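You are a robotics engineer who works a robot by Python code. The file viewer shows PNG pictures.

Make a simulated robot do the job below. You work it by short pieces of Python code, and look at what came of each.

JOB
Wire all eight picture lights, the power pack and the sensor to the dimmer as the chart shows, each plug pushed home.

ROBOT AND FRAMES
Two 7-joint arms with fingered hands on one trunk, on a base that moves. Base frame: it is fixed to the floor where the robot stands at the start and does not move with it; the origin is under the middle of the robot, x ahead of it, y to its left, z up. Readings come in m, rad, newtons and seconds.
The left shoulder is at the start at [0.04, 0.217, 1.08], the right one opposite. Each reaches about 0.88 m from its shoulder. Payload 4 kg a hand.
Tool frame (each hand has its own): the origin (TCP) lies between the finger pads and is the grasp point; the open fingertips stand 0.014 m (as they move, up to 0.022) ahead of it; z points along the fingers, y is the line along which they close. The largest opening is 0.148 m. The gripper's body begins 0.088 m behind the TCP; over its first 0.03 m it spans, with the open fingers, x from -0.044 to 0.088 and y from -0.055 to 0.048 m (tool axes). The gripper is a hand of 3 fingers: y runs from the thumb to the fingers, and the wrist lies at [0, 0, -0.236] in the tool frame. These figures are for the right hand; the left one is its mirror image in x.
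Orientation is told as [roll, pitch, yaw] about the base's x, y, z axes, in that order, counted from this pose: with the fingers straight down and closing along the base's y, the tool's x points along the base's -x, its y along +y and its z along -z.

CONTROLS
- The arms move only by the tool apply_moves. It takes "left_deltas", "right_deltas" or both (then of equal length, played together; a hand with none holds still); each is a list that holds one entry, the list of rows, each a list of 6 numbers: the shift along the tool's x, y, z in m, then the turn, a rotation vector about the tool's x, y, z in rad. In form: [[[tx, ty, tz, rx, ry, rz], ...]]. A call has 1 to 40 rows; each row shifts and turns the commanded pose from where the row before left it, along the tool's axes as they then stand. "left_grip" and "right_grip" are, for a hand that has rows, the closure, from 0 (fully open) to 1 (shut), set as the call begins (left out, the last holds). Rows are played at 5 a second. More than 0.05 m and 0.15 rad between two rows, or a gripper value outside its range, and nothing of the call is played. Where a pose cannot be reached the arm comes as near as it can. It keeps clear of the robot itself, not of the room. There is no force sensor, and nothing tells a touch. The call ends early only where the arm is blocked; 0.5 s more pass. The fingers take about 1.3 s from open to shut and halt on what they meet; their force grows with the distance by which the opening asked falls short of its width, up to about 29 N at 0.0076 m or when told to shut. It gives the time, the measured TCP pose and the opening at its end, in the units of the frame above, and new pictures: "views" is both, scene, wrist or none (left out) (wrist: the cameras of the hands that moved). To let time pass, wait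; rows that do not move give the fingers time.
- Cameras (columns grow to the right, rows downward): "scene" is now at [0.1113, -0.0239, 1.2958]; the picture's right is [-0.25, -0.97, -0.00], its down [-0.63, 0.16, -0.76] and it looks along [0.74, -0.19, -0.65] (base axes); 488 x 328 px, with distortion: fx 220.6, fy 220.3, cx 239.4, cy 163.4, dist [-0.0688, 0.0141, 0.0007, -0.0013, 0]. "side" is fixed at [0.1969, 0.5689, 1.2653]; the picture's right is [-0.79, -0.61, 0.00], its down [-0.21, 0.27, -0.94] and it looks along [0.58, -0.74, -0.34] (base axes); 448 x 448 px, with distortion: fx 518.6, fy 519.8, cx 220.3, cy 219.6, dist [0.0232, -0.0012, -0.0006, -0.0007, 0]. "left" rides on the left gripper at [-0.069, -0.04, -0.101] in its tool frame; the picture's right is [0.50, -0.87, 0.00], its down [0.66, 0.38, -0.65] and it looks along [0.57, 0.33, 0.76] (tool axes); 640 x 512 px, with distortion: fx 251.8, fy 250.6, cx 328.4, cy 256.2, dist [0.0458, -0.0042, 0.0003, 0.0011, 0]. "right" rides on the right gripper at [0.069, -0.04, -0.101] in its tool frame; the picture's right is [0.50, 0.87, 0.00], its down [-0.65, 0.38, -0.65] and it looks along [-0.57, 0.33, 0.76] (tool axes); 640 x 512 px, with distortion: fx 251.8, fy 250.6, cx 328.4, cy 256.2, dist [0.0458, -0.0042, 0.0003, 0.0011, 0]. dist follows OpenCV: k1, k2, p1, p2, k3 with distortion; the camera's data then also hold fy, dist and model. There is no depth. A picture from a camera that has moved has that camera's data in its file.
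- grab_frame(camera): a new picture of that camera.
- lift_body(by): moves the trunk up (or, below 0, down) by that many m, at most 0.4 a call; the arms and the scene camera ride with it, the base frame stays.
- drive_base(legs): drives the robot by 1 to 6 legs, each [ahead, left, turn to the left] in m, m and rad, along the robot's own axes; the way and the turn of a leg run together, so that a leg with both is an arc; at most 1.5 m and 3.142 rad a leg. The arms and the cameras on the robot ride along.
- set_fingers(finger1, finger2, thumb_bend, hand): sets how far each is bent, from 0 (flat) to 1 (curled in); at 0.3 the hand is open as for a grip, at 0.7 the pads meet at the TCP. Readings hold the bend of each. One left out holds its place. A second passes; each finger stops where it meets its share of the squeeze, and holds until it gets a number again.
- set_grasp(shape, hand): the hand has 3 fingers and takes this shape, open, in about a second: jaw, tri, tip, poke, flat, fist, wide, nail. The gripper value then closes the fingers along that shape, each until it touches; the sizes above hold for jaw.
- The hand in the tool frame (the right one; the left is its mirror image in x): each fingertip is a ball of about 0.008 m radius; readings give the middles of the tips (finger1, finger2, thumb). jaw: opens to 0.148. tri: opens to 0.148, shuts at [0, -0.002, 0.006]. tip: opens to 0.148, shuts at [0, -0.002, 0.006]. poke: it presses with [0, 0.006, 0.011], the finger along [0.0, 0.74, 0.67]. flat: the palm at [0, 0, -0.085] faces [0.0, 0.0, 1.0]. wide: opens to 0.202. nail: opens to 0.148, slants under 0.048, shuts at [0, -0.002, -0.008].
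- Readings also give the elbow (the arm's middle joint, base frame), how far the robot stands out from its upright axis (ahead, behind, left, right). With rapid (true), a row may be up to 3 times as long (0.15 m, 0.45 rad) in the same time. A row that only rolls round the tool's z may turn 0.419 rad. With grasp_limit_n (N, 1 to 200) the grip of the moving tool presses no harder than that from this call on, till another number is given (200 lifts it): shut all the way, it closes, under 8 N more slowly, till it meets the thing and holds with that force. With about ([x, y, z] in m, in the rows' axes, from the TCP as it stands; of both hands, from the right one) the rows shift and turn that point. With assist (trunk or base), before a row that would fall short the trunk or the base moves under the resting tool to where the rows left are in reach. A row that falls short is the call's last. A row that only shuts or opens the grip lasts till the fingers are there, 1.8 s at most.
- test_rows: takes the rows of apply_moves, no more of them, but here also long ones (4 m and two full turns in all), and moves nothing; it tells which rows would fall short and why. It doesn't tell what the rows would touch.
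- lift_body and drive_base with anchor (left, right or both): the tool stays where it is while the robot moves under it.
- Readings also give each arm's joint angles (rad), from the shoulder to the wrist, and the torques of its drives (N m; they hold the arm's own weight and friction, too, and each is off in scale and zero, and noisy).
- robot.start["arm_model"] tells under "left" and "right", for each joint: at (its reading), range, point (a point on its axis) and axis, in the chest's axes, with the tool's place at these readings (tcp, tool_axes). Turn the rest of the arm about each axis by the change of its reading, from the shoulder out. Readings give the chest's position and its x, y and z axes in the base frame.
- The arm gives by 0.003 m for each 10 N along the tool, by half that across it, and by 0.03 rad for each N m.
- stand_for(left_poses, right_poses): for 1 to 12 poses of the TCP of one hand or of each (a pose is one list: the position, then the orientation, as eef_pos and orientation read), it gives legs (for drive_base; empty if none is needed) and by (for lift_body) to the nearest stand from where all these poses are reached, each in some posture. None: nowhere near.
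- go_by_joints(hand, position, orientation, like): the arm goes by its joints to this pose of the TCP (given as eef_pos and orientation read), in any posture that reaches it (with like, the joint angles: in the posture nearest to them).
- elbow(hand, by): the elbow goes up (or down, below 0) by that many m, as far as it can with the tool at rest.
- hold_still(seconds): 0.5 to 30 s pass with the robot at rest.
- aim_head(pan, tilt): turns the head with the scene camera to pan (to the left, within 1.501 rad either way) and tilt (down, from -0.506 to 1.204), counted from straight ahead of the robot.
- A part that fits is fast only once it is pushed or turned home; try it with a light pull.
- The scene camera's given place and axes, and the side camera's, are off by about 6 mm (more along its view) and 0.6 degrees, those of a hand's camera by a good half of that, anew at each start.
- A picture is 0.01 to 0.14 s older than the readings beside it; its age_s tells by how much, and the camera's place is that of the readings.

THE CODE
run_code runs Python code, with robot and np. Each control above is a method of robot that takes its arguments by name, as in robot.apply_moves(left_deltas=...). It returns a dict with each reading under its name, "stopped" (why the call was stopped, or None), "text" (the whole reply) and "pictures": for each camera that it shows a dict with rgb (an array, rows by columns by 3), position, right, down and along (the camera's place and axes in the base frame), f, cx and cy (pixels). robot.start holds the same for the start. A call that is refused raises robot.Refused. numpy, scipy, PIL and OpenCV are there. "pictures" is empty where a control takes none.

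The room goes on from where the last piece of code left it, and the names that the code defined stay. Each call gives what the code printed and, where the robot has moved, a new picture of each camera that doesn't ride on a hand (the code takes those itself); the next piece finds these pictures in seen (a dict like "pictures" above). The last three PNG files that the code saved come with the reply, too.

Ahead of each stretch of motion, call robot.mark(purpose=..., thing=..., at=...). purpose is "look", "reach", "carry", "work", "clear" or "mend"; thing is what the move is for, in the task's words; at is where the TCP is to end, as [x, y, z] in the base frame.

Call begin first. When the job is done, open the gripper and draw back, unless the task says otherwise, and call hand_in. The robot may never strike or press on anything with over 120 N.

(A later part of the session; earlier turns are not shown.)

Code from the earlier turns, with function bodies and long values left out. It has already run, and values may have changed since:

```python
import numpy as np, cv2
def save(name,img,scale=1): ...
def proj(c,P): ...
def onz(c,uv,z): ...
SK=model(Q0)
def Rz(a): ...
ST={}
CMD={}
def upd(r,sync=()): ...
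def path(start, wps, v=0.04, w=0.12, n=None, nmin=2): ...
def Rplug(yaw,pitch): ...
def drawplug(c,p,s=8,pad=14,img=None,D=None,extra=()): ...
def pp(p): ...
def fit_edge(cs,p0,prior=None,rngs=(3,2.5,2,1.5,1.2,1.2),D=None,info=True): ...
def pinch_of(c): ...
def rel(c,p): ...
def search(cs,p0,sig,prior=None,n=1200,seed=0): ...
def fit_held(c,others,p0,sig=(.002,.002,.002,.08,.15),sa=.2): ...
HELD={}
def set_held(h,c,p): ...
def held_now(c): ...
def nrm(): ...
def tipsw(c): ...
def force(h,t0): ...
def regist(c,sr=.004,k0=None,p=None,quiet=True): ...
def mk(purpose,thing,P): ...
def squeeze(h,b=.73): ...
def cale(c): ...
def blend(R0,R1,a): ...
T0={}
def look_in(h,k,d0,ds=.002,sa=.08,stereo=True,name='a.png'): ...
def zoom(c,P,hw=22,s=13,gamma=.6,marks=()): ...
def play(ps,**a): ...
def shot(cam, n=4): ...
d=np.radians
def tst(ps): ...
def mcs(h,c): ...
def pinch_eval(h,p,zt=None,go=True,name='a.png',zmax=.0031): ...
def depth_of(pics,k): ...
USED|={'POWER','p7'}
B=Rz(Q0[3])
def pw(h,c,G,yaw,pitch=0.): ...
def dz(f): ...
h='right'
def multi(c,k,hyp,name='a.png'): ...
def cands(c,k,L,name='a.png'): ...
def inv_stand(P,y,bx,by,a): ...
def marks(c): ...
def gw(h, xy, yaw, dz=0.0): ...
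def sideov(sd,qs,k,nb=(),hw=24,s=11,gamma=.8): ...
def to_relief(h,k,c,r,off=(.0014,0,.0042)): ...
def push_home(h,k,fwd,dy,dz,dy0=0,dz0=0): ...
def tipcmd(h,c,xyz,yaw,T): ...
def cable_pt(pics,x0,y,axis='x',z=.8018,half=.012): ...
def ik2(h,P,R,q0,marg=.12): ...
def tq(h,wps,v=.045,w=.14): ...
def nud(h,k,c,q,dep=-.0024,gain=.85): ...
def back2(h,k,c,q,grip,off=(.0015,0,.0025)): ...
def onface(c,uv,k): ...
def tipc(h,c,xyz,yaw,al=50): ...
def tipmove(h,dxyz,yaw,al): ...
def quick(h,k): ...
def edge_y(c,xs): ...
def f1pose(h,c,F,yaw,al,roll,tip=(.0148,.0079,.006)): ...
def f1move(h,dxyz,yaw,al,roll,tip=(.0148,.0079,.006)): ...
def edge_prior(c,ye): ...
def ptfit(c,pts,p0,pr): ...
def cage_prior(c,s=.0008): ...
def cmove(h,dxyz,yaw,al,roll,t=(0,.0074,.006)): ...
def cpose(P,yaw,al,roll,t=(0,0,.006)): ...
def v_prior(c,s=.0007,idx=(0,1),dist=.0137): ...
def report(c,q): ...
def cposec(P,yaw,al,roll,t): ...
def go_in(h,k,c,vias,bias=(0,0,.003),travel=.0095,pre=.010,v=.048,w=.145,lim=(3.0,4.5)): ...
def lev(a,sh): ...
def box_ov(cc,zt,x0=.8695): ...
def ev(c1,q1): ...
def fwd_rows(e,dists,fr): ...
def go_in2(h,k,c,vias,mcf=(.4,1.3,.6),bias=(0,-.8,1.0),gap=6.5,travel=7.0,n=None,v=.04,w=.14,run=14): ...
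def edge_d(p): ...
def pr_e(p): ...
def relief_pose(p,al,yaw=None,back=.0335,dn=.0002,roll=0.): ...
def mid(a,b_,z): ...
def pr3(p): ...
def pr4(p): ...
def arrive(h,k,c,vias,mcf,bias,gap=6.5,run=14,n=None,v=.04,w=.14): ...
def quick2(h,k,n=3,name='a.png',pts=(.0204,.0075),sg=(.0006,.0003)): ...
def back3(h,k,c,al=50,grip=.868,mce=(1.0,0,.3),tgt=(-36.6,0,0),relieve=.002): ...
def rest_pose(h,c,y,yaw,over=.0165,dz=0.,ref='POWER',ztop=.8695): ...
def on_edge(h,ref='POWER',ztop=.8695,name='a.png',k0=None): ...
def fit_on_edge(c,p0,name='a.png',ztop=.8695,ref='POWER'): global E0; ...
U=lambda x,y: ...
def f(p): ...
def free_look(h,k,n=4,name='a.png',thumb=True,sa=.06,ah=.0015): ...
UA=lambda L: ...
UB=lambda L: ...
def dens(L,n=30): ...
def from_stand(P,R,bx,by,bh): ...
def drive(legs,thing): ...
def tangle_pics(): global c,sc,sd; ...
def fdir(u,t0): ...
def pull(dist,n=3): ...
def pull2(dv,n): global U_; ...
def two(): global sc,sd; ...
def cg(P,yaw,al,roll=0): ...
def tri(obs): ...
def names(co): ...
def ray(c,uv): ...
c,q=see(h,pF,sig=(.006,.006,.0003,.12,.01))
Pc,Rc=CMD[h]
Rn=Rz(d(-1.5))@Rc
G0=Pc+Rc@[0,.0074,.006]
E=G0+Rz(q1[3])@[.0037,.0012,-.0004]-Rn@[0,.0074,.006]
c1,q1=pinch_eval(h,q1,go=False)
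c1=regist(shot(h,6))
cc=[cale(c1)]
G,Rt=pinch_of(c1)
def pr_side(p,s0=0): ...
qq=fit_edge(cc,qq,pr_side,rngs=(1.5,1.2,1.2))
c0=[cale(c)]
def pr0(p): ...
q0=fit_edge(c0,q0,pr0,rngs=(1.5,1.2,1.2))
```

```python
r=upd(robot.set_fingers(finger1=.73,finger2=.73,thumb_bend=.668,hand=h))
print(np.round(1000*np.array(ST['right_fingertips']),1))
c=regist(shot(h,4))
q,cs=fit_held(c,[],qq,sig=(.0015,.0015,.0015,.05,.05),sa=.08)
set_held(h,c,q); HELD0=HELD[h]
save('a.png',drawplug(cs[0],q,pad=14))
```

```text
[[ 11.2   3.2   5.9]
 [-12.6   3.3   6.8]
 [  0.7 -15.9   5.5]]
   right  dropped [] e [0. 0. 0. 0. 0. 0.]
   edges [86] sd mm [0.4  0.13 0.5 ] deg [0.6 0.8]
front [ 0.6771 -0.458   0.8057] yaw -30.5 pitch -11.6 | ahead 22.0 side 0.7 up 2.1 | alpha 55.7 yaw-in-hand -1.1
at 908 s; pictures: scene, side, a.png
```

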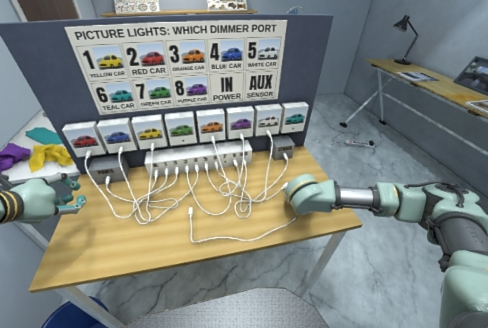

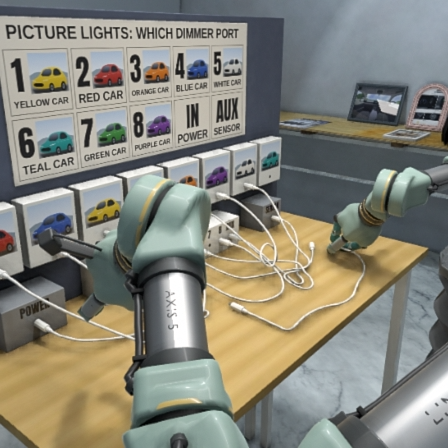

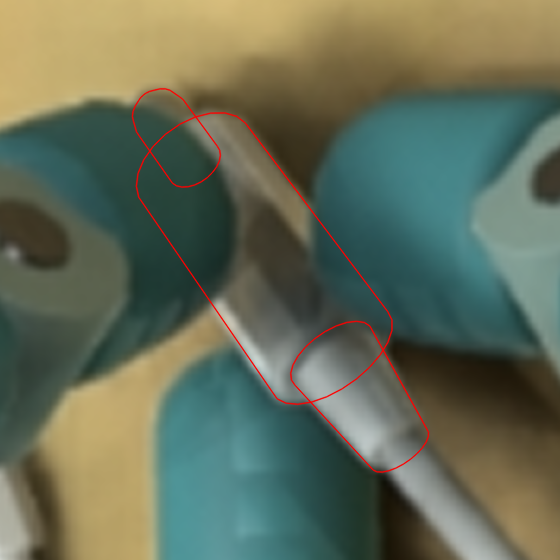

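```python
sc=shot('scene',4); sd=shot('side',4)
def dens(P,n=20):
    P=np.array(P,float); return np.vstack([np.linspace(P[i],P[i+1],n,endpoint=False) for i in range(len(P)-1)]+[P[-1:]])
def match(A,Bp):
    A=np.array(A,float)/9+[189.5,144.5]; Bq=dens(np.array(Bp,float)/6+[199.5,169.5],8)
    for a in A:
        R=[tri([(sc,a),(sd,b)]) for b in Bq]; e=np.array([r[1][0] for r in R])
        loc=[i for i in range(len(e)) if e[i]<.004 and (i==0 or e[i]<=e[i-1]) and (i==len(e)-1 or e[i]<e[i+1])]
        print(np.round(a,0),[ (i//8,np.round(R[i][0],3).tolist()) for i in loc])
match([(483,0),(480,150),(462,250),(440,340),(370,435),(310,452),(268,415),(300,355),(370,330),(430,360),(445,290)],[(170,170),(300,240),(400,350),(450,460),(455,520),(425,578),(375,540),(362,490),(400,440),(440,460),(450,540),(420,570),(350,530),(270,470),(190,440)])
print('orange')
match([(222,0),(270,150),(335,320),(368,450)],[(65,260),(300,450),(440,580),(495,660),(500,720)])
```

```text
[243. 144.] [(0, [0.823, -0.291, 0.925])]
[243. 161.] [(1, [0.756, -0.272, 0.911])]
[241. 172.] [(2, [0.719, -0.256, 0.896]), (13, [0.785, -0.273, 0.834])]
[238. 182.] [(2, [0.696, -0.242, 0.88]), (6, [0.73, -0.25, 0.844]), (8, [0.703, -0.244, 0.871]), (12, [0.741, -0.253, 0.832])]
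[231. 193.] [(4, [0.672, -0.212, 0.864]), (5, [0.69, -0.215, 0.845]), (9, [0.673, -0.212, 0.863]), (10, [0.677, -0.213, 0.856]), (10, [0.682, -0.214, 0.851]), (11, [0.689, -0.215, 0.845])]
[224. 195.] [(4, [0.657, -0.189, 0.879]), (5, [0.675, -0.191, 0.858]), (9, [0.66, -0.189, 0.875]), (10, [0.665, -0.19, 0.867]), (10, [0.669, -0.191, 0.862]), (11, [0.674, -0.191, 0.858])]
[219. 191.] [(3, [0.652, -0.176, 0.905]), (6, [0.681, -0.179, 0.873]), (9, [0.655, -0.176, 0.903]), (11, [0.686, -0.179, 0.869])]
[223. 184.] [(2, [0.669, -0.189, 0.913]), (8, [0.68, -0.191, 0.899]), (12, [0.712, -0.196, 0.866])]
[231. 181.] [(2, [0.685, -0.215, 0.901]), (8, [0.697, -0.218, 0.886]), (12, [0.735, -0.225, 0.851])]
[237. 184.] [(3, [0.69, -0.237, 0.875]), (6, [0.724, -0.245, 0.84]), (9, [0.693, -0.238, 0.873]), (11, [0.73, -0.247, 0.833])]
[239. 177.] [(2, [0.708, -0.247, 0.891]), (12, [0.764, -0.261, 0.835])]
orange
[214. 144.] []
[220. 161.] [(0, [0.78, -0.199, 0.907])]
[227. 180.] [(1, [0.722, -0.21, 0.872])]
[230. 194.] [(1, [0.682, -0.212, 0.848])]
at 908 s; pictures: none, as the robot has not moved
```

```python
k='p7'; USED.discard(k)
G,Rt=pinch_of(c)
wps=[pw(h,c,G+[-.002,.001,.022],-30,-9),pw(h,c,(.665,-.40,.90),-22,-3),pw(h,c,(.73,-.30,.955),-8,0),pw(h,c,(.79,-.242,.945),-1.5,0)]
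ps=path(CMD[h],wps,v=.035)
print(len(ps),tst({h:ps}))
mk('carry','port 7 plug',ps[-1][0])
play({h:ps})
c=shot(h,4); pe=held_now(c); regist(c,p=pe)
q,cs=fit_held(c,[],held_now(c),sig=(.0015,.0015,.0015,.05,.05),sa=.08)
save('a.png',np.hstack([drawplug(cs[0],q,pad=14),cv2.resize(c['rgb'],(700,560))]))
```

```text
11 rows: every row is in reach
right fingertips at the last pose, as now bent (base frame): [[0.786, -0.253, 0.945], [0.787, -0.23, 0.945], [0.797, -0.243, 0.961]]
11 True
  right t=911.3 m-c [0.4 0.  1.5] q [ 1.29  0.56 -1.4   1.85  0.9  -1.68 -1.27]
   right p7 dropped [] e [-0.1  0.7  0.2 -1.1 -0.3  0.1]
   edges [62] sd mm [0.43 0.39 0.68] deg [1.  1.6]
front [ 0.8085 -0.2394  0.943 ] yaw 1.1 pitch -1.8 | ahead 22.7 side 0.1 up 2.3 | alpha 57.8 yaw-in-hand -4.0
at 911 s; pictures: scene, side, a.png
```

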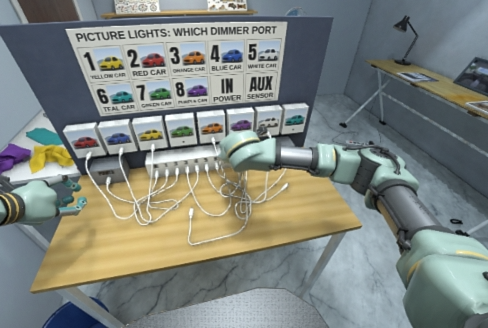

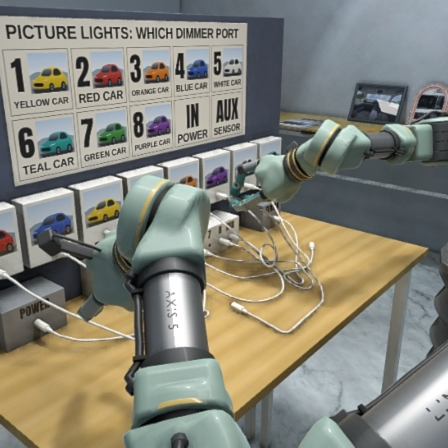

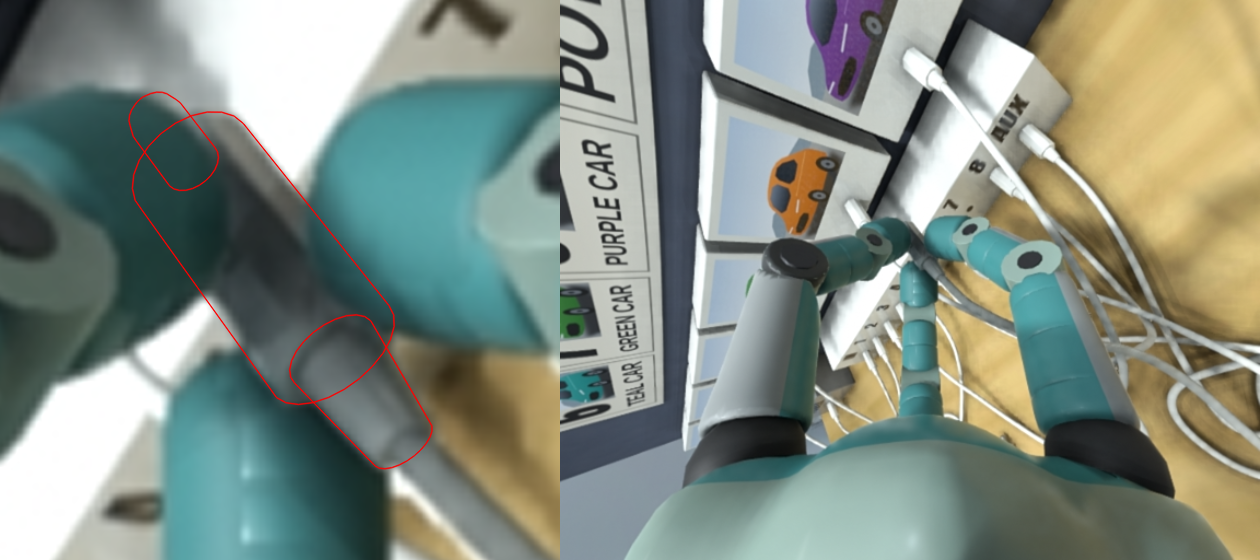

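```python
set_held(h,c,q)
c,q=free_look(h,k,n=8,name='b.png')
HELD0=HELD[h]
ps=arrive(h,k,c,[pw(h,c,(.800,-.238,.89),-1.5,0),pw(h,c,(.802,-.235,.845),-1.5,0)],mcf=(1,-1,-.5),bias=(0,-.4,.3),gap=7.5,run=12,v=.025)
print(len(ps),tst({h:ps}))
```

```text
right p7 dropped [] e [-0.1  0.7  0.2 -1.1 -0.3  0.1]
   edges [63] sd mm [0.34 0.31 0.51] deg [1.  1.6]
   ahead 22.3 side 0.5 up 2.9 | alpha 57.0 yaw-in-hand -3.7 tip [-41.2  -6.3 114.6] rigid [-40.8  -5.7 113.5] yaw/pitch [ 2.3 -0.9] m-c [ 0.8 -0.3 -0.1] [-0.3  0.1  2.4  1.5 -0.1  0.3]
9 rows: every row is in reach
right fingertips at the last pose, as now bent (base frame): [[0.819, -0.246, 0.83], [0.821, -0.223, 0.828], [0.83, -0.235, 0.846]]
9 True
at 911 s; pictures: scene, side, b.png
```

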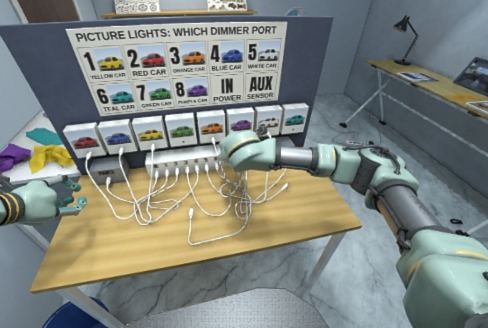

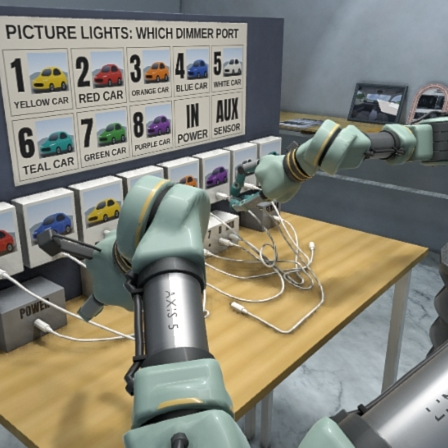

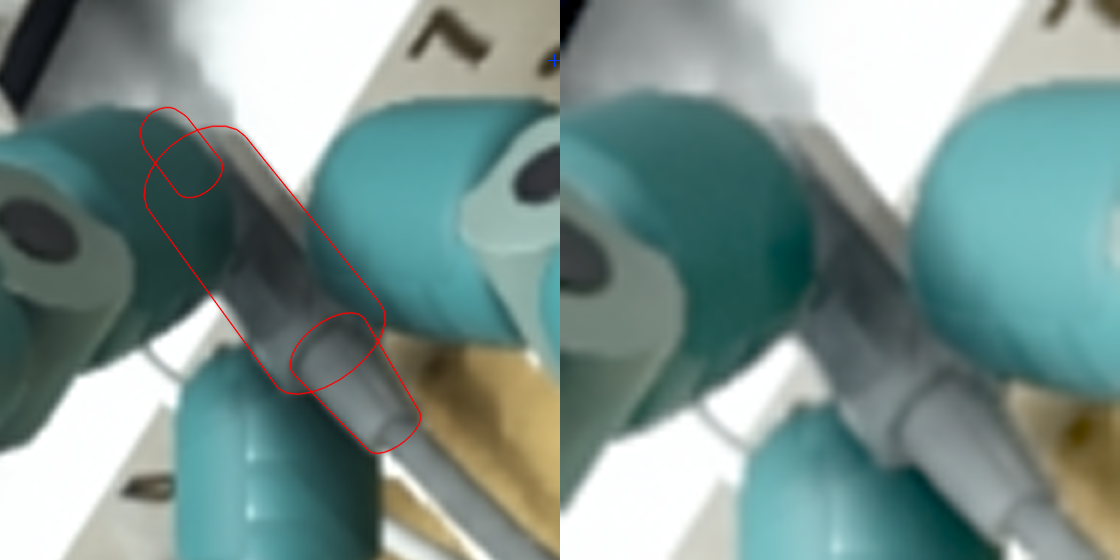

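```python
sd=shot('side',12); cl=shot('left',8)
uv=proj(sd,q[:3]); print(uv, proj(cl,q[:3]))
def plugmarks(q):
    X=Rplug(q[3],q[4])[:,0]; return [q[:3]+a*X for a in (.0095,0,-.0251,-.036)]
save('a.png',np.hstack([zoom(sd,q[:3]-.012*nrm(),hw=22,s=14,marks=plugmarks(q)),zoom(cl,q[:3]-.012*nrm(),hw=22,s=14,marks=plugmarks(q))]))
```

```text
[226.9393 200.549 ] [524.9709 273.5284]
Traceback (most recent call last):
  File "code568", line 5, in <module>
    save('a.png',np.hstack([zoom(sd,q[:3]-.012*nrm(),hw=22,s=14,marks=plugmarks(q)),zoom(cl,q[:3]-.012*nrm(),hw=22,s=14,marks=plugmarks(q))]))
                            ~~~~^^^^^^^^^^^^^^^^^^^^^^^^^^^^^^^^^^^^^^^^^^^^^^^^^^^
  File "code124", line 5, in zoom
    v=(proj(cc,M)-[x0-.5,y0-.5])*s; cv2.polylines(o,[np.round(v*16).astype(np.int32)],True,(255,0,0),1,cv2.LINE_AA,4)
                                    ~~~~~~~~~~~~~^^^^^^^^^^^^^^^^^^^^^^^^^^^^^^^^^^^^^^^^^^^^^^^^^^^^^^^^^^^^^^^^^^^^
cv2.error: OpenCV(4.12.0) /io/opencv/modules/imgproc/src/drawing.cpp:2458: error: (-215:Assertion failed) p.checkVector(2, CV_32S) >= 0 in function 'polylines'
at 911 s; pictures: none, as the robot has not moved
```

```python
a_=zoom(sd,q[:3]-.012*nrm(),hw=22,s=14,marks=[np.array(plugmarks(q))+[0,0,.012]]); b_=zoom(cl,q[:3]-.012*nrm(),hw=22,s=14,marks=[np.array(plugmarks(q))+[0,0,.012]])
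save('a.png',np.hstack([a_,b_]))
```

```text
at 911 s; pictures: a.png
```

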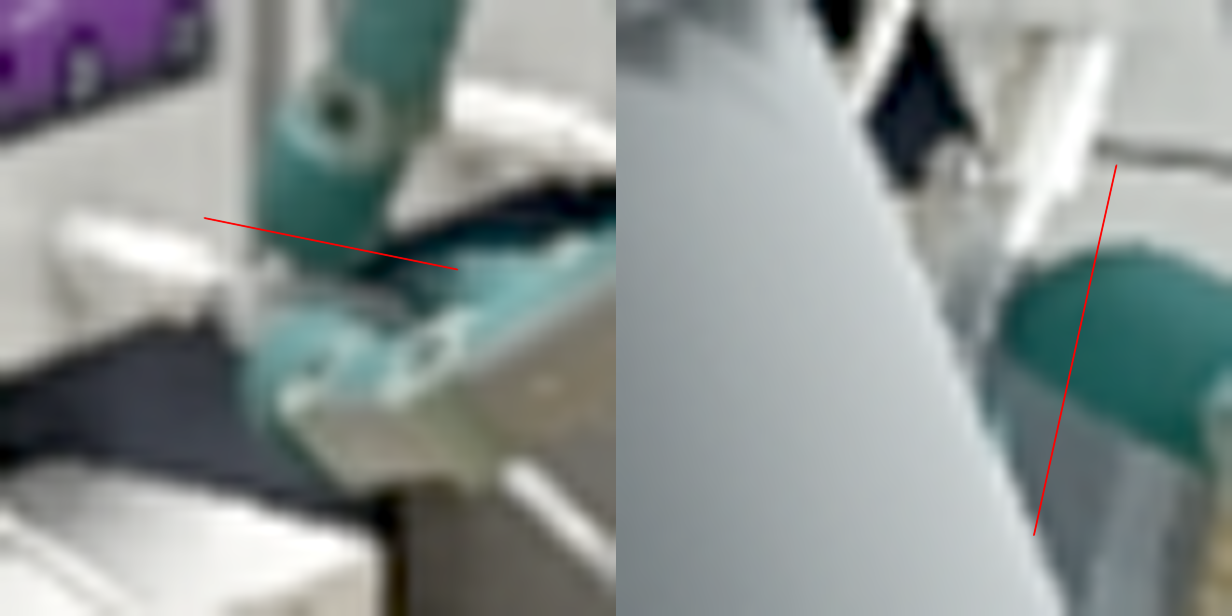

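```python
mk('carry','port 7 plug',ps[-1][0])
play({h:ps})
c,q=free_look(h,k,n=6,name='a.png')
save('b.png',c['rgb'],1.4)
```

```text
right t=913.6 m-c [-0.1 -1.2  1.2] q [ 1.13  0.45 -1.49  1.55  0.58 -1.4  -1.28]
   right p7,green dropped [] e [ 0.9 -0.2 -0.5  0.  -0.   0.6]
   edges [72] sd mm [0.37 0.32 0.5 ] deg [1.1 1.7]
   ahead 21.9 side 0.6 up 2.8 | alpha 55.5 yaw-in-hand -2.8 tip [-9.5 -1.1  2.5] rigid [-8.9 -0.4  1.8] yaw/pitch [-0.6  1.3] m-c [-0.3  0.4  1.4] [-0.3 -0.3  2.3  1.2 -0.3  0.4]
at 914 s; pictures: scene, side, a.png, b.png
```

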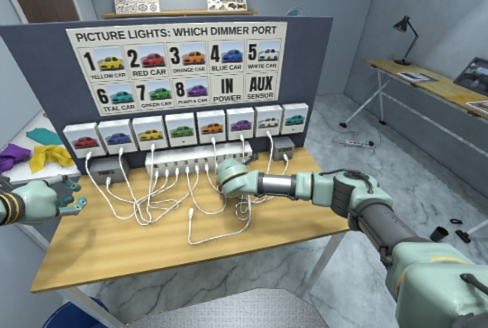

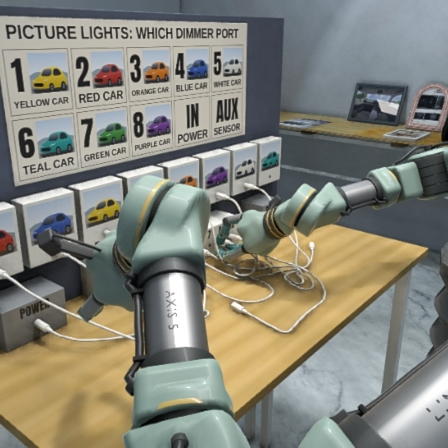

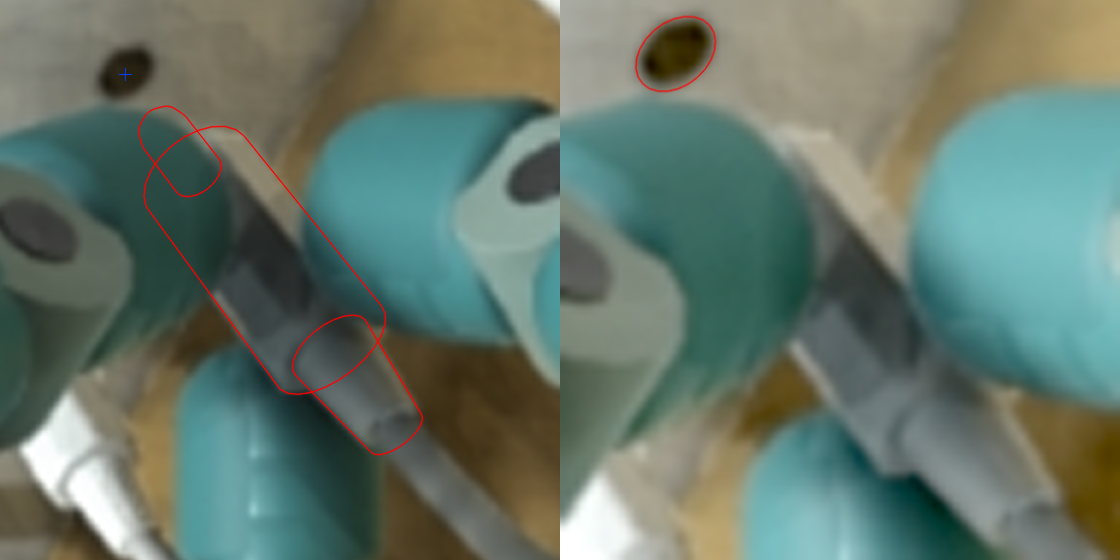

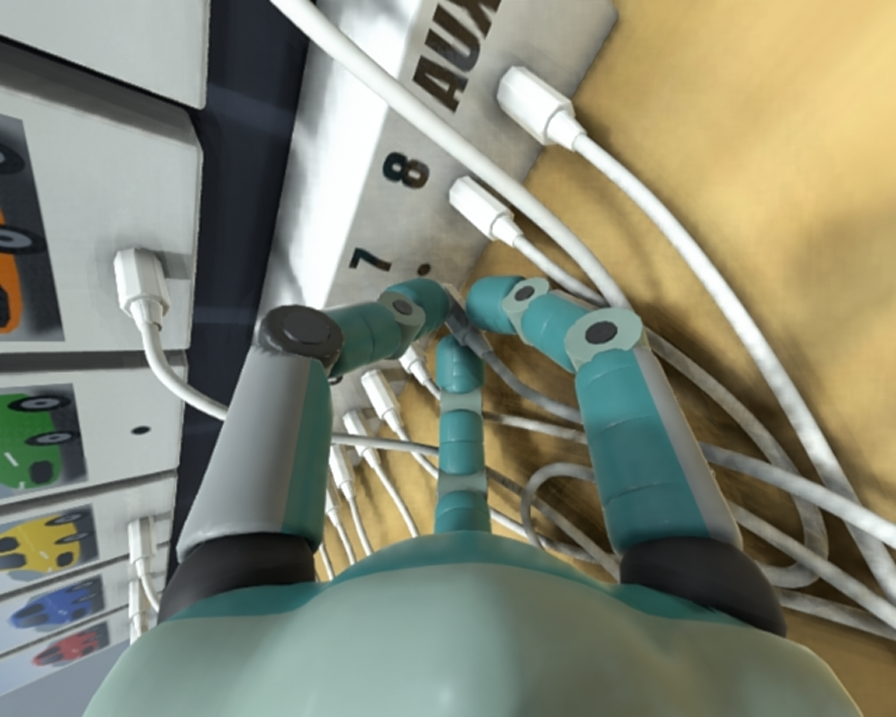

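```python
e=np.array([-9.2,-.1,2.1])*.001
play({h:fwd_rows(e,[2,4.6,6.8],[.5,.9,1])})
c,q=free_look(h,k,n=6,name='a.png')
```

```text
right t=914.5 m-c [ 0.2 -0.7  2.9] q [ 1.14  0.44 -1.49  1.52  0.58 -1.37 -1.29]
   right p7,green dropped [] e [ 0.5 -0.5 -0.6  0.3  0.1 -0.5]
   edges [74] sd mm [0.37 0.31 0.51] deg [1.1 1.8]
   ahead 22.0 side 0.7 up 3.1 | alpha 54.3 yaw-in-hand -1.8 tip [-2.  -1.6  1.2] rigid [-1.8 -1.3  1. ] yaw/pitch [-1.6  2.4] m-c [0.2 0.2 1.8] [-0.  -0.4  2.5  1.6 -0.3  0.3]
at 914 s; pictures: scene, side, a.png
```

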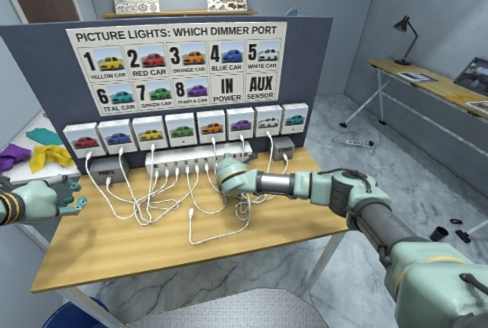

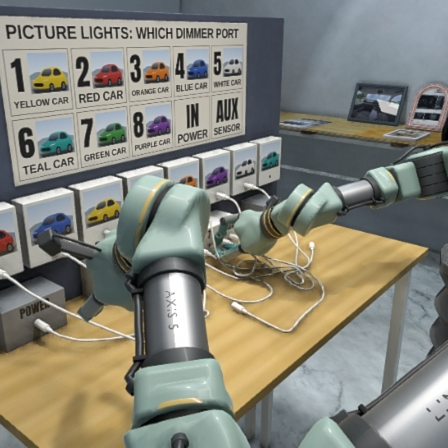

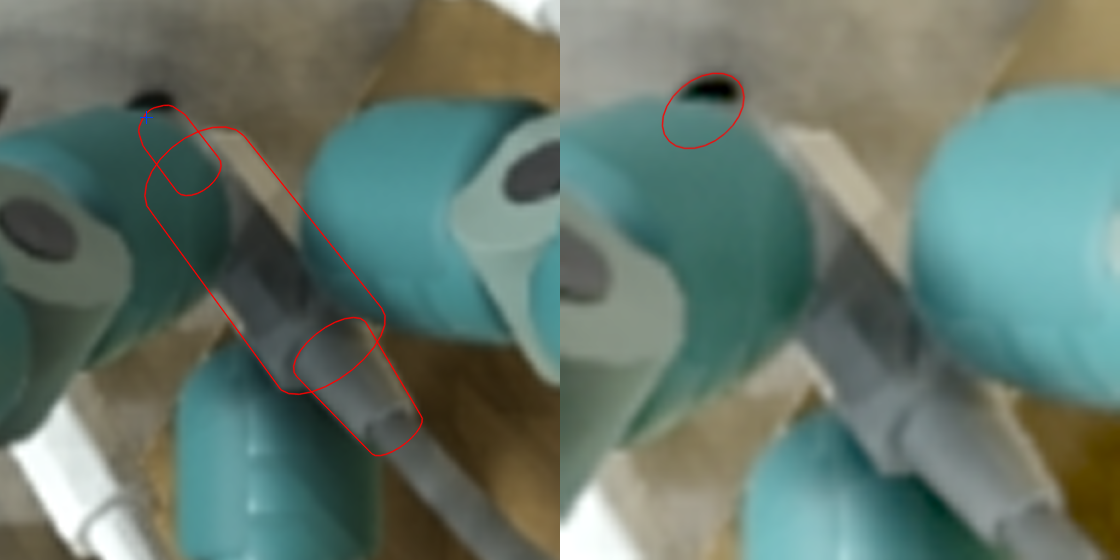

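```python
e=np.array([-2,-.7,.4])*.001
T0[h]=np.array(ST['right_joint torques'])
mk('work','port 7 plug: insert',SK[k]-.028*nrm())
play({h:fwd_rows(e,[.8,2,4,6.3,8.3,9.5],[.7,1,1,1,1,1])})
print('F',force(h,T0[h]))
c,q=free_look(h,k,n=6,name='a.png')
```

```text
right t=915.9 m-c [-3.2 -0.3  0.6] q [ 1.14  0.43 -1.5   1.48  0.58 -1.34 -1.31]
F 4.8
   right green dropped [] e [-0.4 -0.8 -0.2  0.7 -0.6  0.8]
   edges [77] sd mm [0.34 0.3  0.51] deg [1.2 1.9]
   ahead 21.3 side 0.7 up 2.7 | alpha 50.1 yaw-in-hand -1.0 tip [ 3.  -0.1  1.2] rigid [ 4.6  0.7 -0.1] yaw/pitch [-2.3  6.5] m-c [-3.7  1.3  0.5] [-0.8 -0.4  2.3  1.5 -0.2  1.2]
at 916 s; pictures: scene, side, a.png
```

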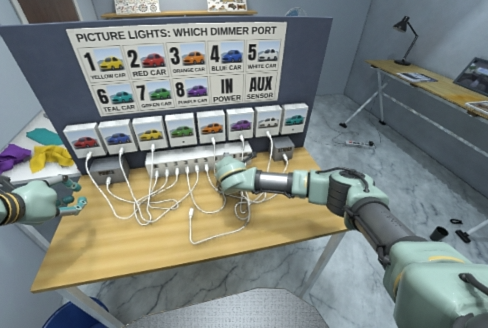

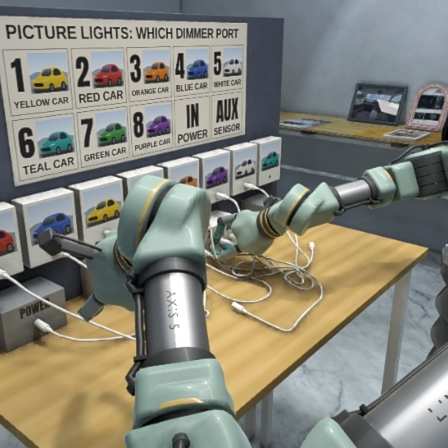

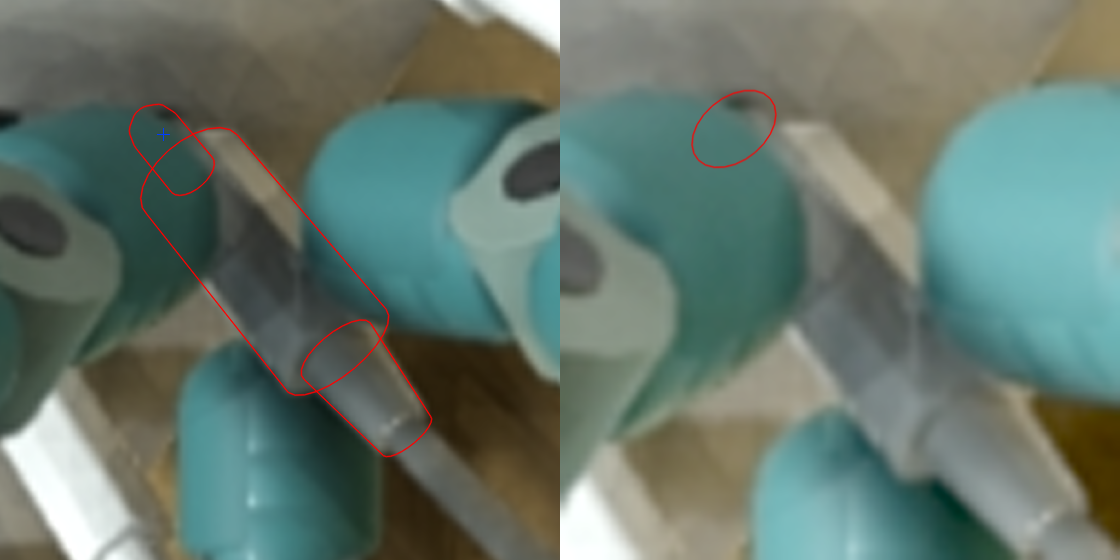

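```python
e=np.array([0,.4,-2.2])*.001
play({h:fwd_rows(e,[.6,1.6,2.8,3.6],[.6,1,1,1])})
print('F',force(h,T0[h]))
c,q=free_look(h,k,n=6,name='a.png')
```

```text
right t=917.1 m-c [-4.   0.4  1.7] q [ 1.15  0.42 -1.5   1.46  0.58 -1.34 -1.32]
F 9.7
   right green dropped [] e [-0.5  0.4 -0.6 -0.6 -1.1 -0.2]
   edges [87] sd mm [0.33 0.33 0.53] deg [1.4 2.1]
   ahead 19.7 side 0.4 up 3.2 | alpha 46.6 yaw-in-hand 1.6 tip [ 3.  -2.3  3.5] rigid [ 5.1 -0.5  2.7] yaw/pitch [-4.9  9.7] m-c [-4.2  0.4 -0.6] [-1.1  0.1  2.6  1.3 -0.8  1. ]
at 917 s; pictures: scene, side, a.png
```

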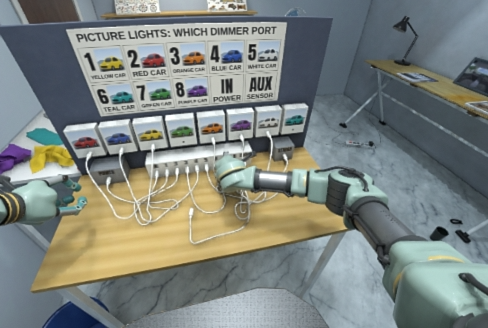

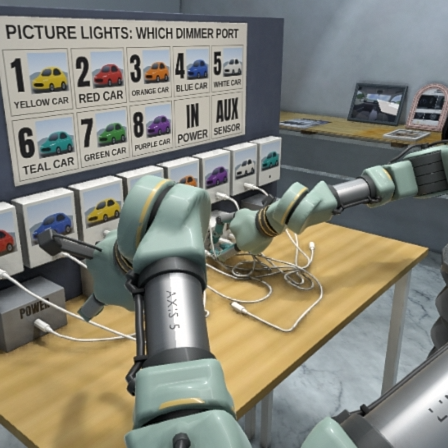

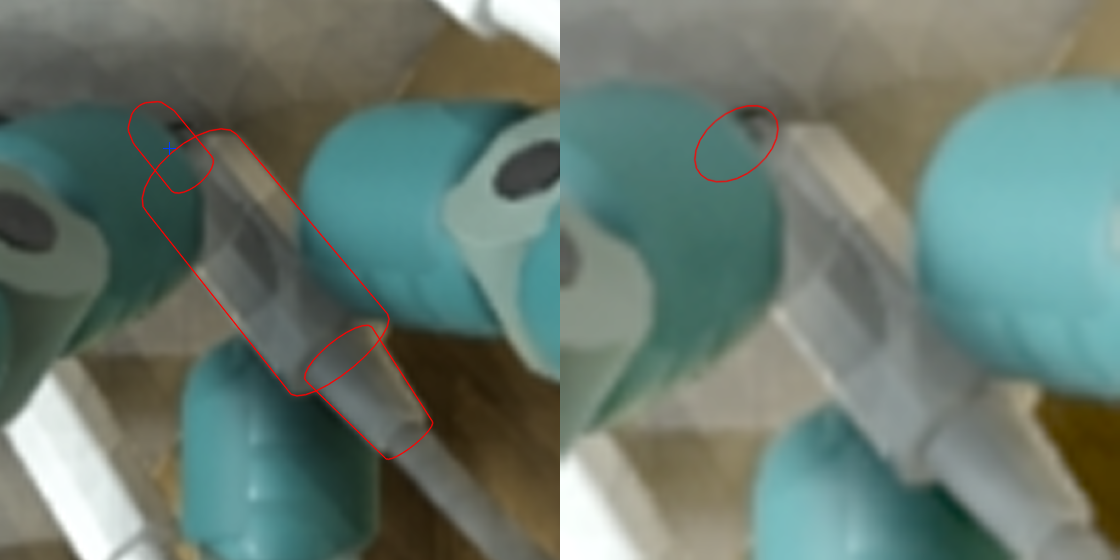

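```python
dz('look_in'); dz('fit_hang')
c,q,os_=look_in(h,k,-.0045,stereo=False)
print(np.round((tipsw(c)-SK[k])@B*1000,1))
```

```text
look_in (h, k, d0, ds=0.002, sa=0.08, stereo=True, name='a.png') USED add|self k CALL POP_TOP regist shot h 3 CALL CALL =>c, stereo; TO_BOOL to L1 regist shot other h CALL 3 CALL CALL BUILD_LIST to L2 BUILD_LIST =>os_; fit_in c BUILD_LIST os_ + k, d0 ds, sa name ('ds', 'sa', 'name') CALL_KW =>q; print '  defl' defl c CALL rel c, q CALL 'F' force h T0 h BINARY_SUBSCR CALL 'thumb gap %.1f' 1000.0 SK k BINARY_SUBSCR tipsw c CALL 2 BINARY_SUBSCR - nrm CALL @ 0.008 - * % CALL POP_TOP c, q os_ BUILD_TUPLE RETURN_VALUE
fit_hang (pics, k, pitch0=0.25, yaw0=0.0, ins=0.002, name='a.png', sa=0.1) k pitch0 yaw0 ins sa B pics GET_ITER x SWAP BUILD_LIST SWAP GET_ITER to L2 =>x; masked_cam x k CALL LIST_APPEND to L1 END_FOR POP_TOP =>cs; =>x; Rz Q0 3 BINARY_SUBSCR CALL =>B; k BUILD_TUPLE <code object pose at 0x7f0a29598330, file "code191", line 4> MAKE_FUNCTION closure =>pose; B ins k pitch0 sa yaw0 BUILD_TUPLE <code object pr at 0x7f0a29838b10, file "code191", line 6> MAKE_FUNCTION closure =>pr; search cs, pose ins yaw0 pitch0 CALL (0.001, 0.0008, 0.0008, 0.05, 0.05) pr 1200 ('n',) CALL_KW =>q; fit_edge cs, q pr (1.5, 1.2, 1.2) ('rngs',) CALL_KW =>q; sock_err q k CALL POP_TOP save name np hstack|self cs GET_ITER x SWAP BUILD_LIST SWAP GET_ITER to L4 =>x; drawplug x, q 14 SK k BINARY_SUBSCR BUILD_LIST ('pad', 'extra') CALL_KW LIST_APPEND to L3 END_FOR POP_TOP SWAP =>x; CALL CALL POP_TOP q RETURN_VALUE SWAP POP_TOP SWAP =>x; RERAISE SWAP POP_TOP SWAP =>x; RERAISE
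   right green dropped [] e [-0.5  0.4 -0.6 -0.6 -1.1 -0.3]
   edges [79] sd mm [0.61 0.27 0.41] deg [1.5 2.4]
   front vs p7: depth -6.2 side -0.4 up -0.1 | tip side -0.4 up 0.2 | yaw 0.0 pitch 1.7
  defl -2.8 ahead 19.0 side 1.0 up 4.0 | alpha 54.7 yaw-in-hand -3.3 F 9.7 thumb gap 6.4
[[-24.9 -10.9  -2.8]
 [-25.4  12.1  -6.4]
 [-14.4  -0.3  14.9]]
at 917 s; pictures: a.png
```

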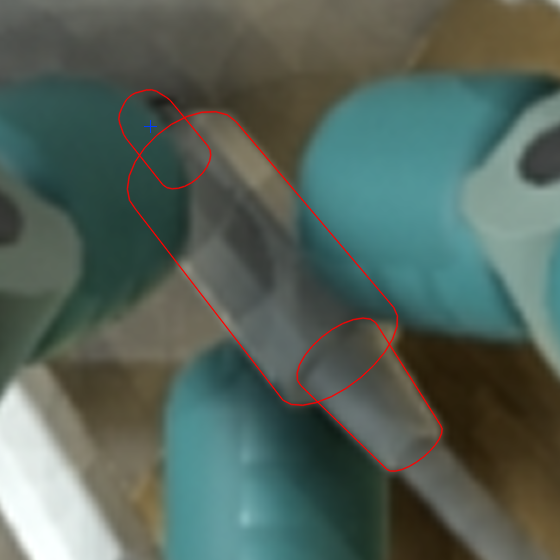

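```python
e=np.array([0,0,-2.8])*.001
play({h:fwd_rows(e,[0,.3,.8],[.4,.8,1])})
c,q,os_=look_in(h,k,-.005,stereo=False)
print(np.round((tipsw(c)-SK[k])@B*1000,1),np.round(mcs(h,c)@B*1000,1))
```

```text
right t=918.1 m-c [-2.7  0.4 -0.4] q [ 1.15  0.42 -1.49  1.46  0.59 -1.34 -1.32]
   right green dropped [] e [ 0.4 -0.4  0.5  0.6  0.9  0.3]
   edges [79] sd mm [0.59 0.26 0.41] deg [1.7 2.7]
   front vs p7: depth -4.8 side 0.2 up 0.0 | tip side -0.1 up 0.4 | yaw -2.0 pitch 2.3
  defl -3.2 ahead 19.4 side 0.4 up 2.0 | alpha 54.1 yaw-in-hand -1.4 F 10.2 thumb gap 5.2
[[-24.1  -9.7  -1. ]
 [-24.1  12.3  -4.6]
 [-13.2  -0.1  16.8]] [-4.4  1.4  0. ]
at 918 s; pictures: scene, side, a.png
```

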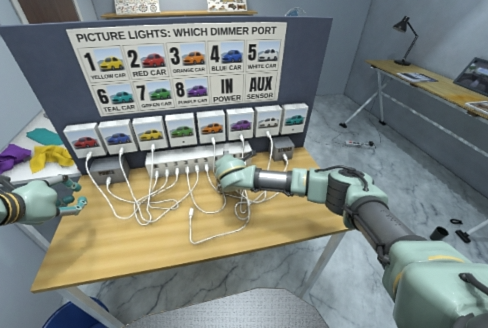

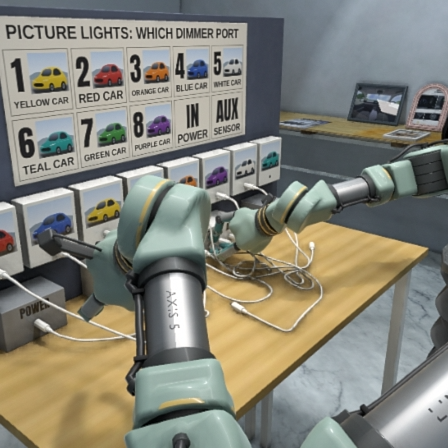

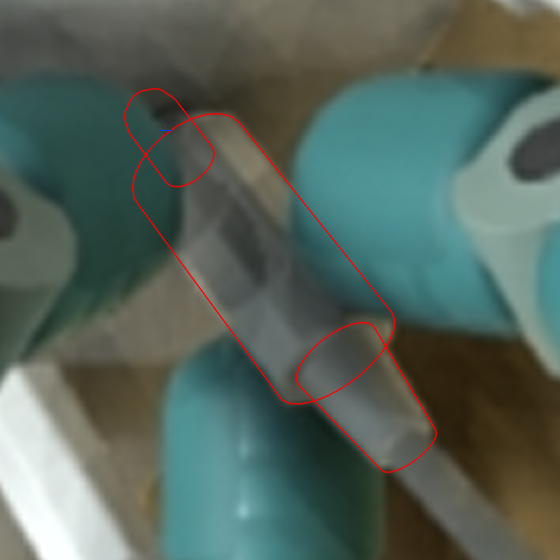

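```python
USED.add(k)
c=back3(h,k,c,tgt=(-36,0,0))
qs=multi(c,k,[(.06,0,.004),(.15,0,.003)])
save('b.png',c['rgb'],1.3)
```

```text
right t=920.1 m-c [ 1.  -0.7  1.9] q [ 1.19  0.46 -1.5   1.51  0.74 -1.33 -1.42]
   right green dropped [] e [ 0.  -0.1  0.   0.1  0.   0.1]
   edges [90] sd mm [0.38 0.23 0.42] deg [0.8 1.1]
   front vs p7: depth -4.1 side -0.0 up -0.2 | tip side -0.2 up 0.2 | yaw -1.0 pitch 2.1
   edges [87] sd mm [0.38 0.23 0.42] deg [0.8 1.1]
   front vs p7: depth -3.7 side 0.1 up -0.4 | tip side -0.4 up 0.5 | yaw -3.0 pitch 5.6
[[-37.1, 0.5, -1.4], [-36.5, 1.8, -3.6]] pinch [-36.7   0.2   1.5] [[-40.2, -15.8, -4.9], [-40.1, 18.0, -4.3], [-23.7, 0.8, 16.7]] m-c [0.4 0.  1.1] 0.6 r [18.9 19.4] t [0.2 1. ] z [6.5 6. ]
at 920 s; pictures: scene, side, c.png, a.png, b.png
```

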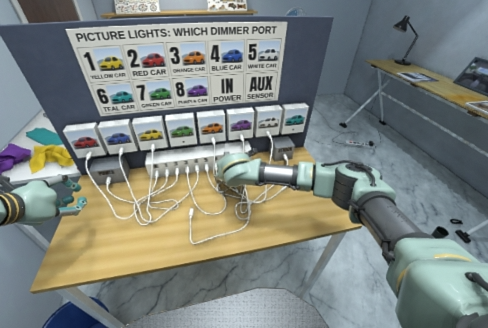

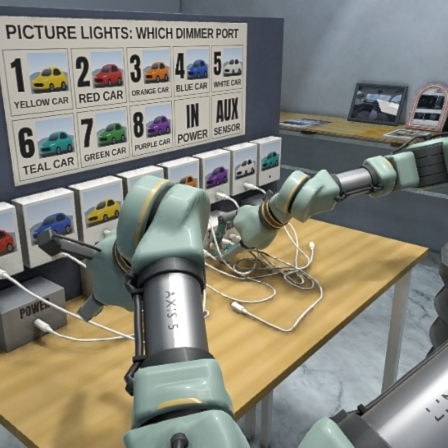

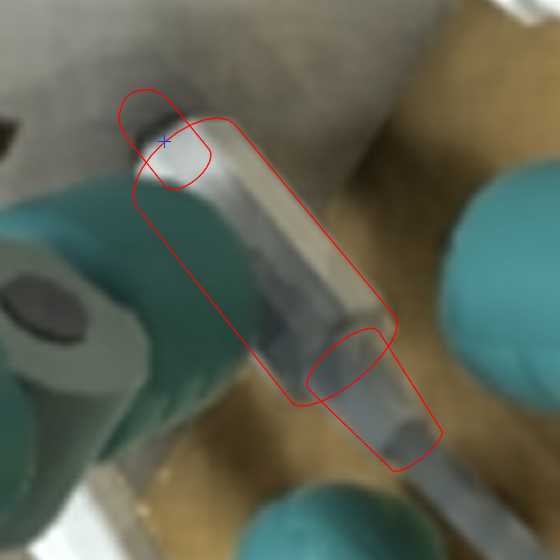

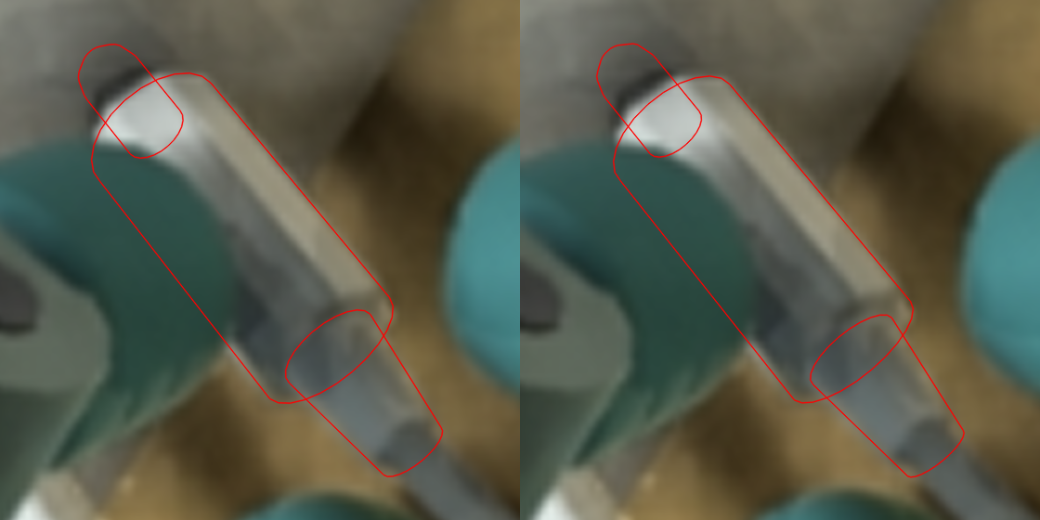

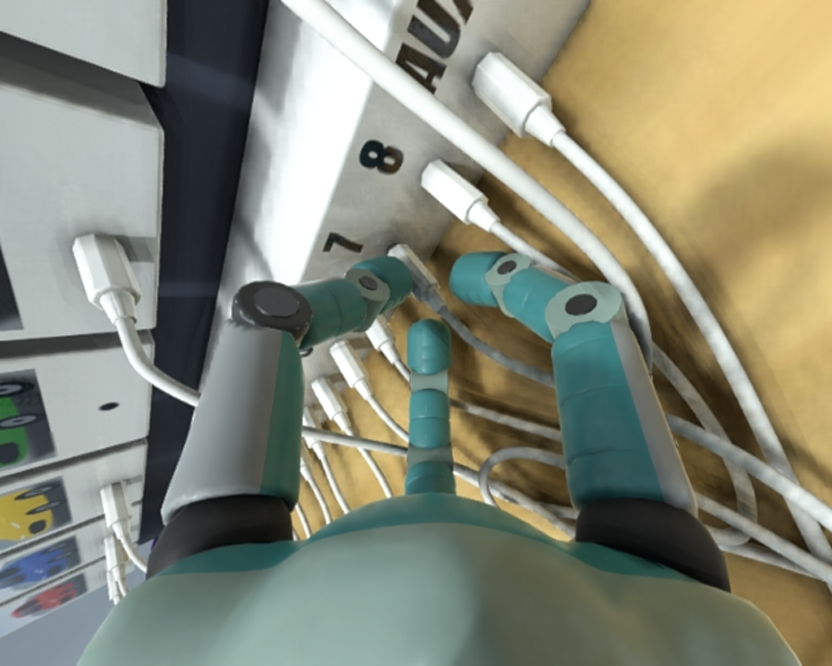

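```python
squeeze(h)
c=push_home(h,k,13.5,-1.5,0)
print(np.round((tipsw(c)-SK[k])@B*1000,1),np.round(mcs(h,c)@B*1000,1))
```

```text
tips [[7.0, 1.1, 5.3], [-8.0, 2.3, 5.6], [-0.3, -19.2, 5.8]]
  right t=922.8 m-c [-6.6 -0.  -0.1] q [ 1.2   0.44 -1.5   1.46  0.76 -1.29 -1.46]
   right green dropped [] e [-0.5 -0.1 -0.4  0.  -0.9  0.2]
F 13.8
[-37.  -0.   0.] [-34.5   0.    0. ] [-33.   0.   0.] pinch [-31.1  -1.2   0.5] [[-33.1, -8.5, -0.4], [-33.1, 6.2, -0.6], [-17.4, -1.0, 16.1]] m-c [-7.6  0.  -0.6] -0.6 r [8.9 8.1] t [ 0.3 -0.3] z [4.1 4.2]
[[-33.1  -8.5  -0.4]
 [-33.1   6.2  -0.6]
 [-17.4  -1.   16.1]] [-7.6  0.  -0.6]
at 923 s; pictures: scene, side, a.png
```

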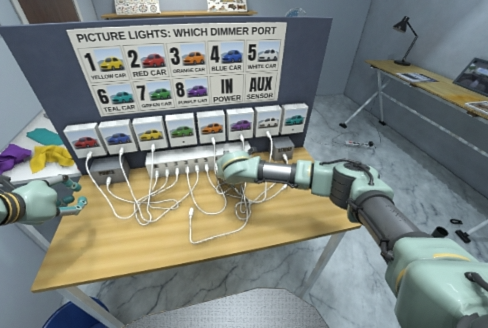

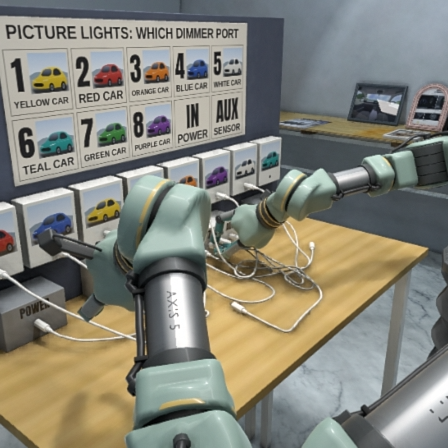

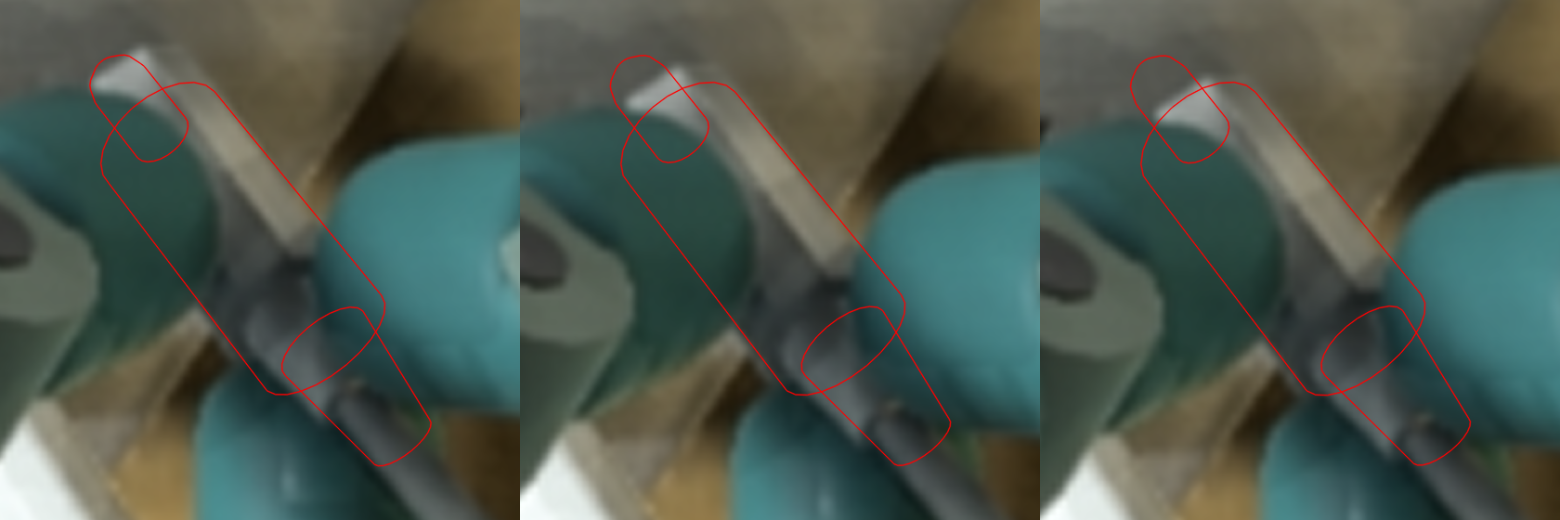

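```python
dz('depth_of')
ims=[]
for kk in ['p8','AUX','orange','p5','p4']:
    try: ims.append(cv2.resize(depth_of([c],kk),(380,380)))
    except Exception as ex: print(kk,ex)
save('a.png',np.hstack(ims[:4]))
```

```text
depth_of (pics, k) k B pics GET_ITER x SWAP BUILD_LIST SWAP GET_ITER to L2 =>x; masked_cam x None CALL LIST_APPEND to L1 END_FOR POP_TOP =>cs; =>x; Rz Q0 3 BINARY_SUBSCR CALL =>B; B k BUILD_TUPLE <code object <lambda> at 0x7f0a295148d0, file "code169", line 4> MAKE_FUNCTION closure =>pr; search cs np r_ SK k BINARY_SUBSCR Q0 3 BINARY_SUBSCR 0 BUILD_TUPLE BINARY_SUBSCR (0.0015, 0.0003, 0.0003, 0.01, 0.01) pr 600 ('n',) CALL_KW =>q; fit_edge cs, q pr (1.5, 1.2, 1.2) False ('rngs', 'info') CALL_KW =>q; sock_err q k CALL POP_TOP drawplug cs 0 BINARY_SUBSCR q 8 ('pad',) CALL_KW RETURN_VALUE SWAP POP_TOP SWAP =>x; RERAISE
   front vs p8: depth -0.3 side -1.1 up -0.4 | tip side -0.9 up -0.3 | yaw 1.3 pitch 0.3
   front vs AUX: depth -0.9 side -0.5 up 0.2 | tip side -1.0 up 0.1 | yaw -3.1 pitch -0.8
   front vs orange: depth 0.1 side -0.1 up 0.2 | tip side 0.1 up 0.3 | yaw 0.8 pitch 1.0
   front vs p5: depth -0.6 side -0.1 up -0.1 | tip side -0.1 up -0.1 | yaw 0.3 pitch 0.3
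   front vs p4: depth -0.7 side -0.2 up -0.3 | tip side -0.1 up -0.1 | yaw 0.8 pitch 1.4
at 923 s; pictures: a.png
```

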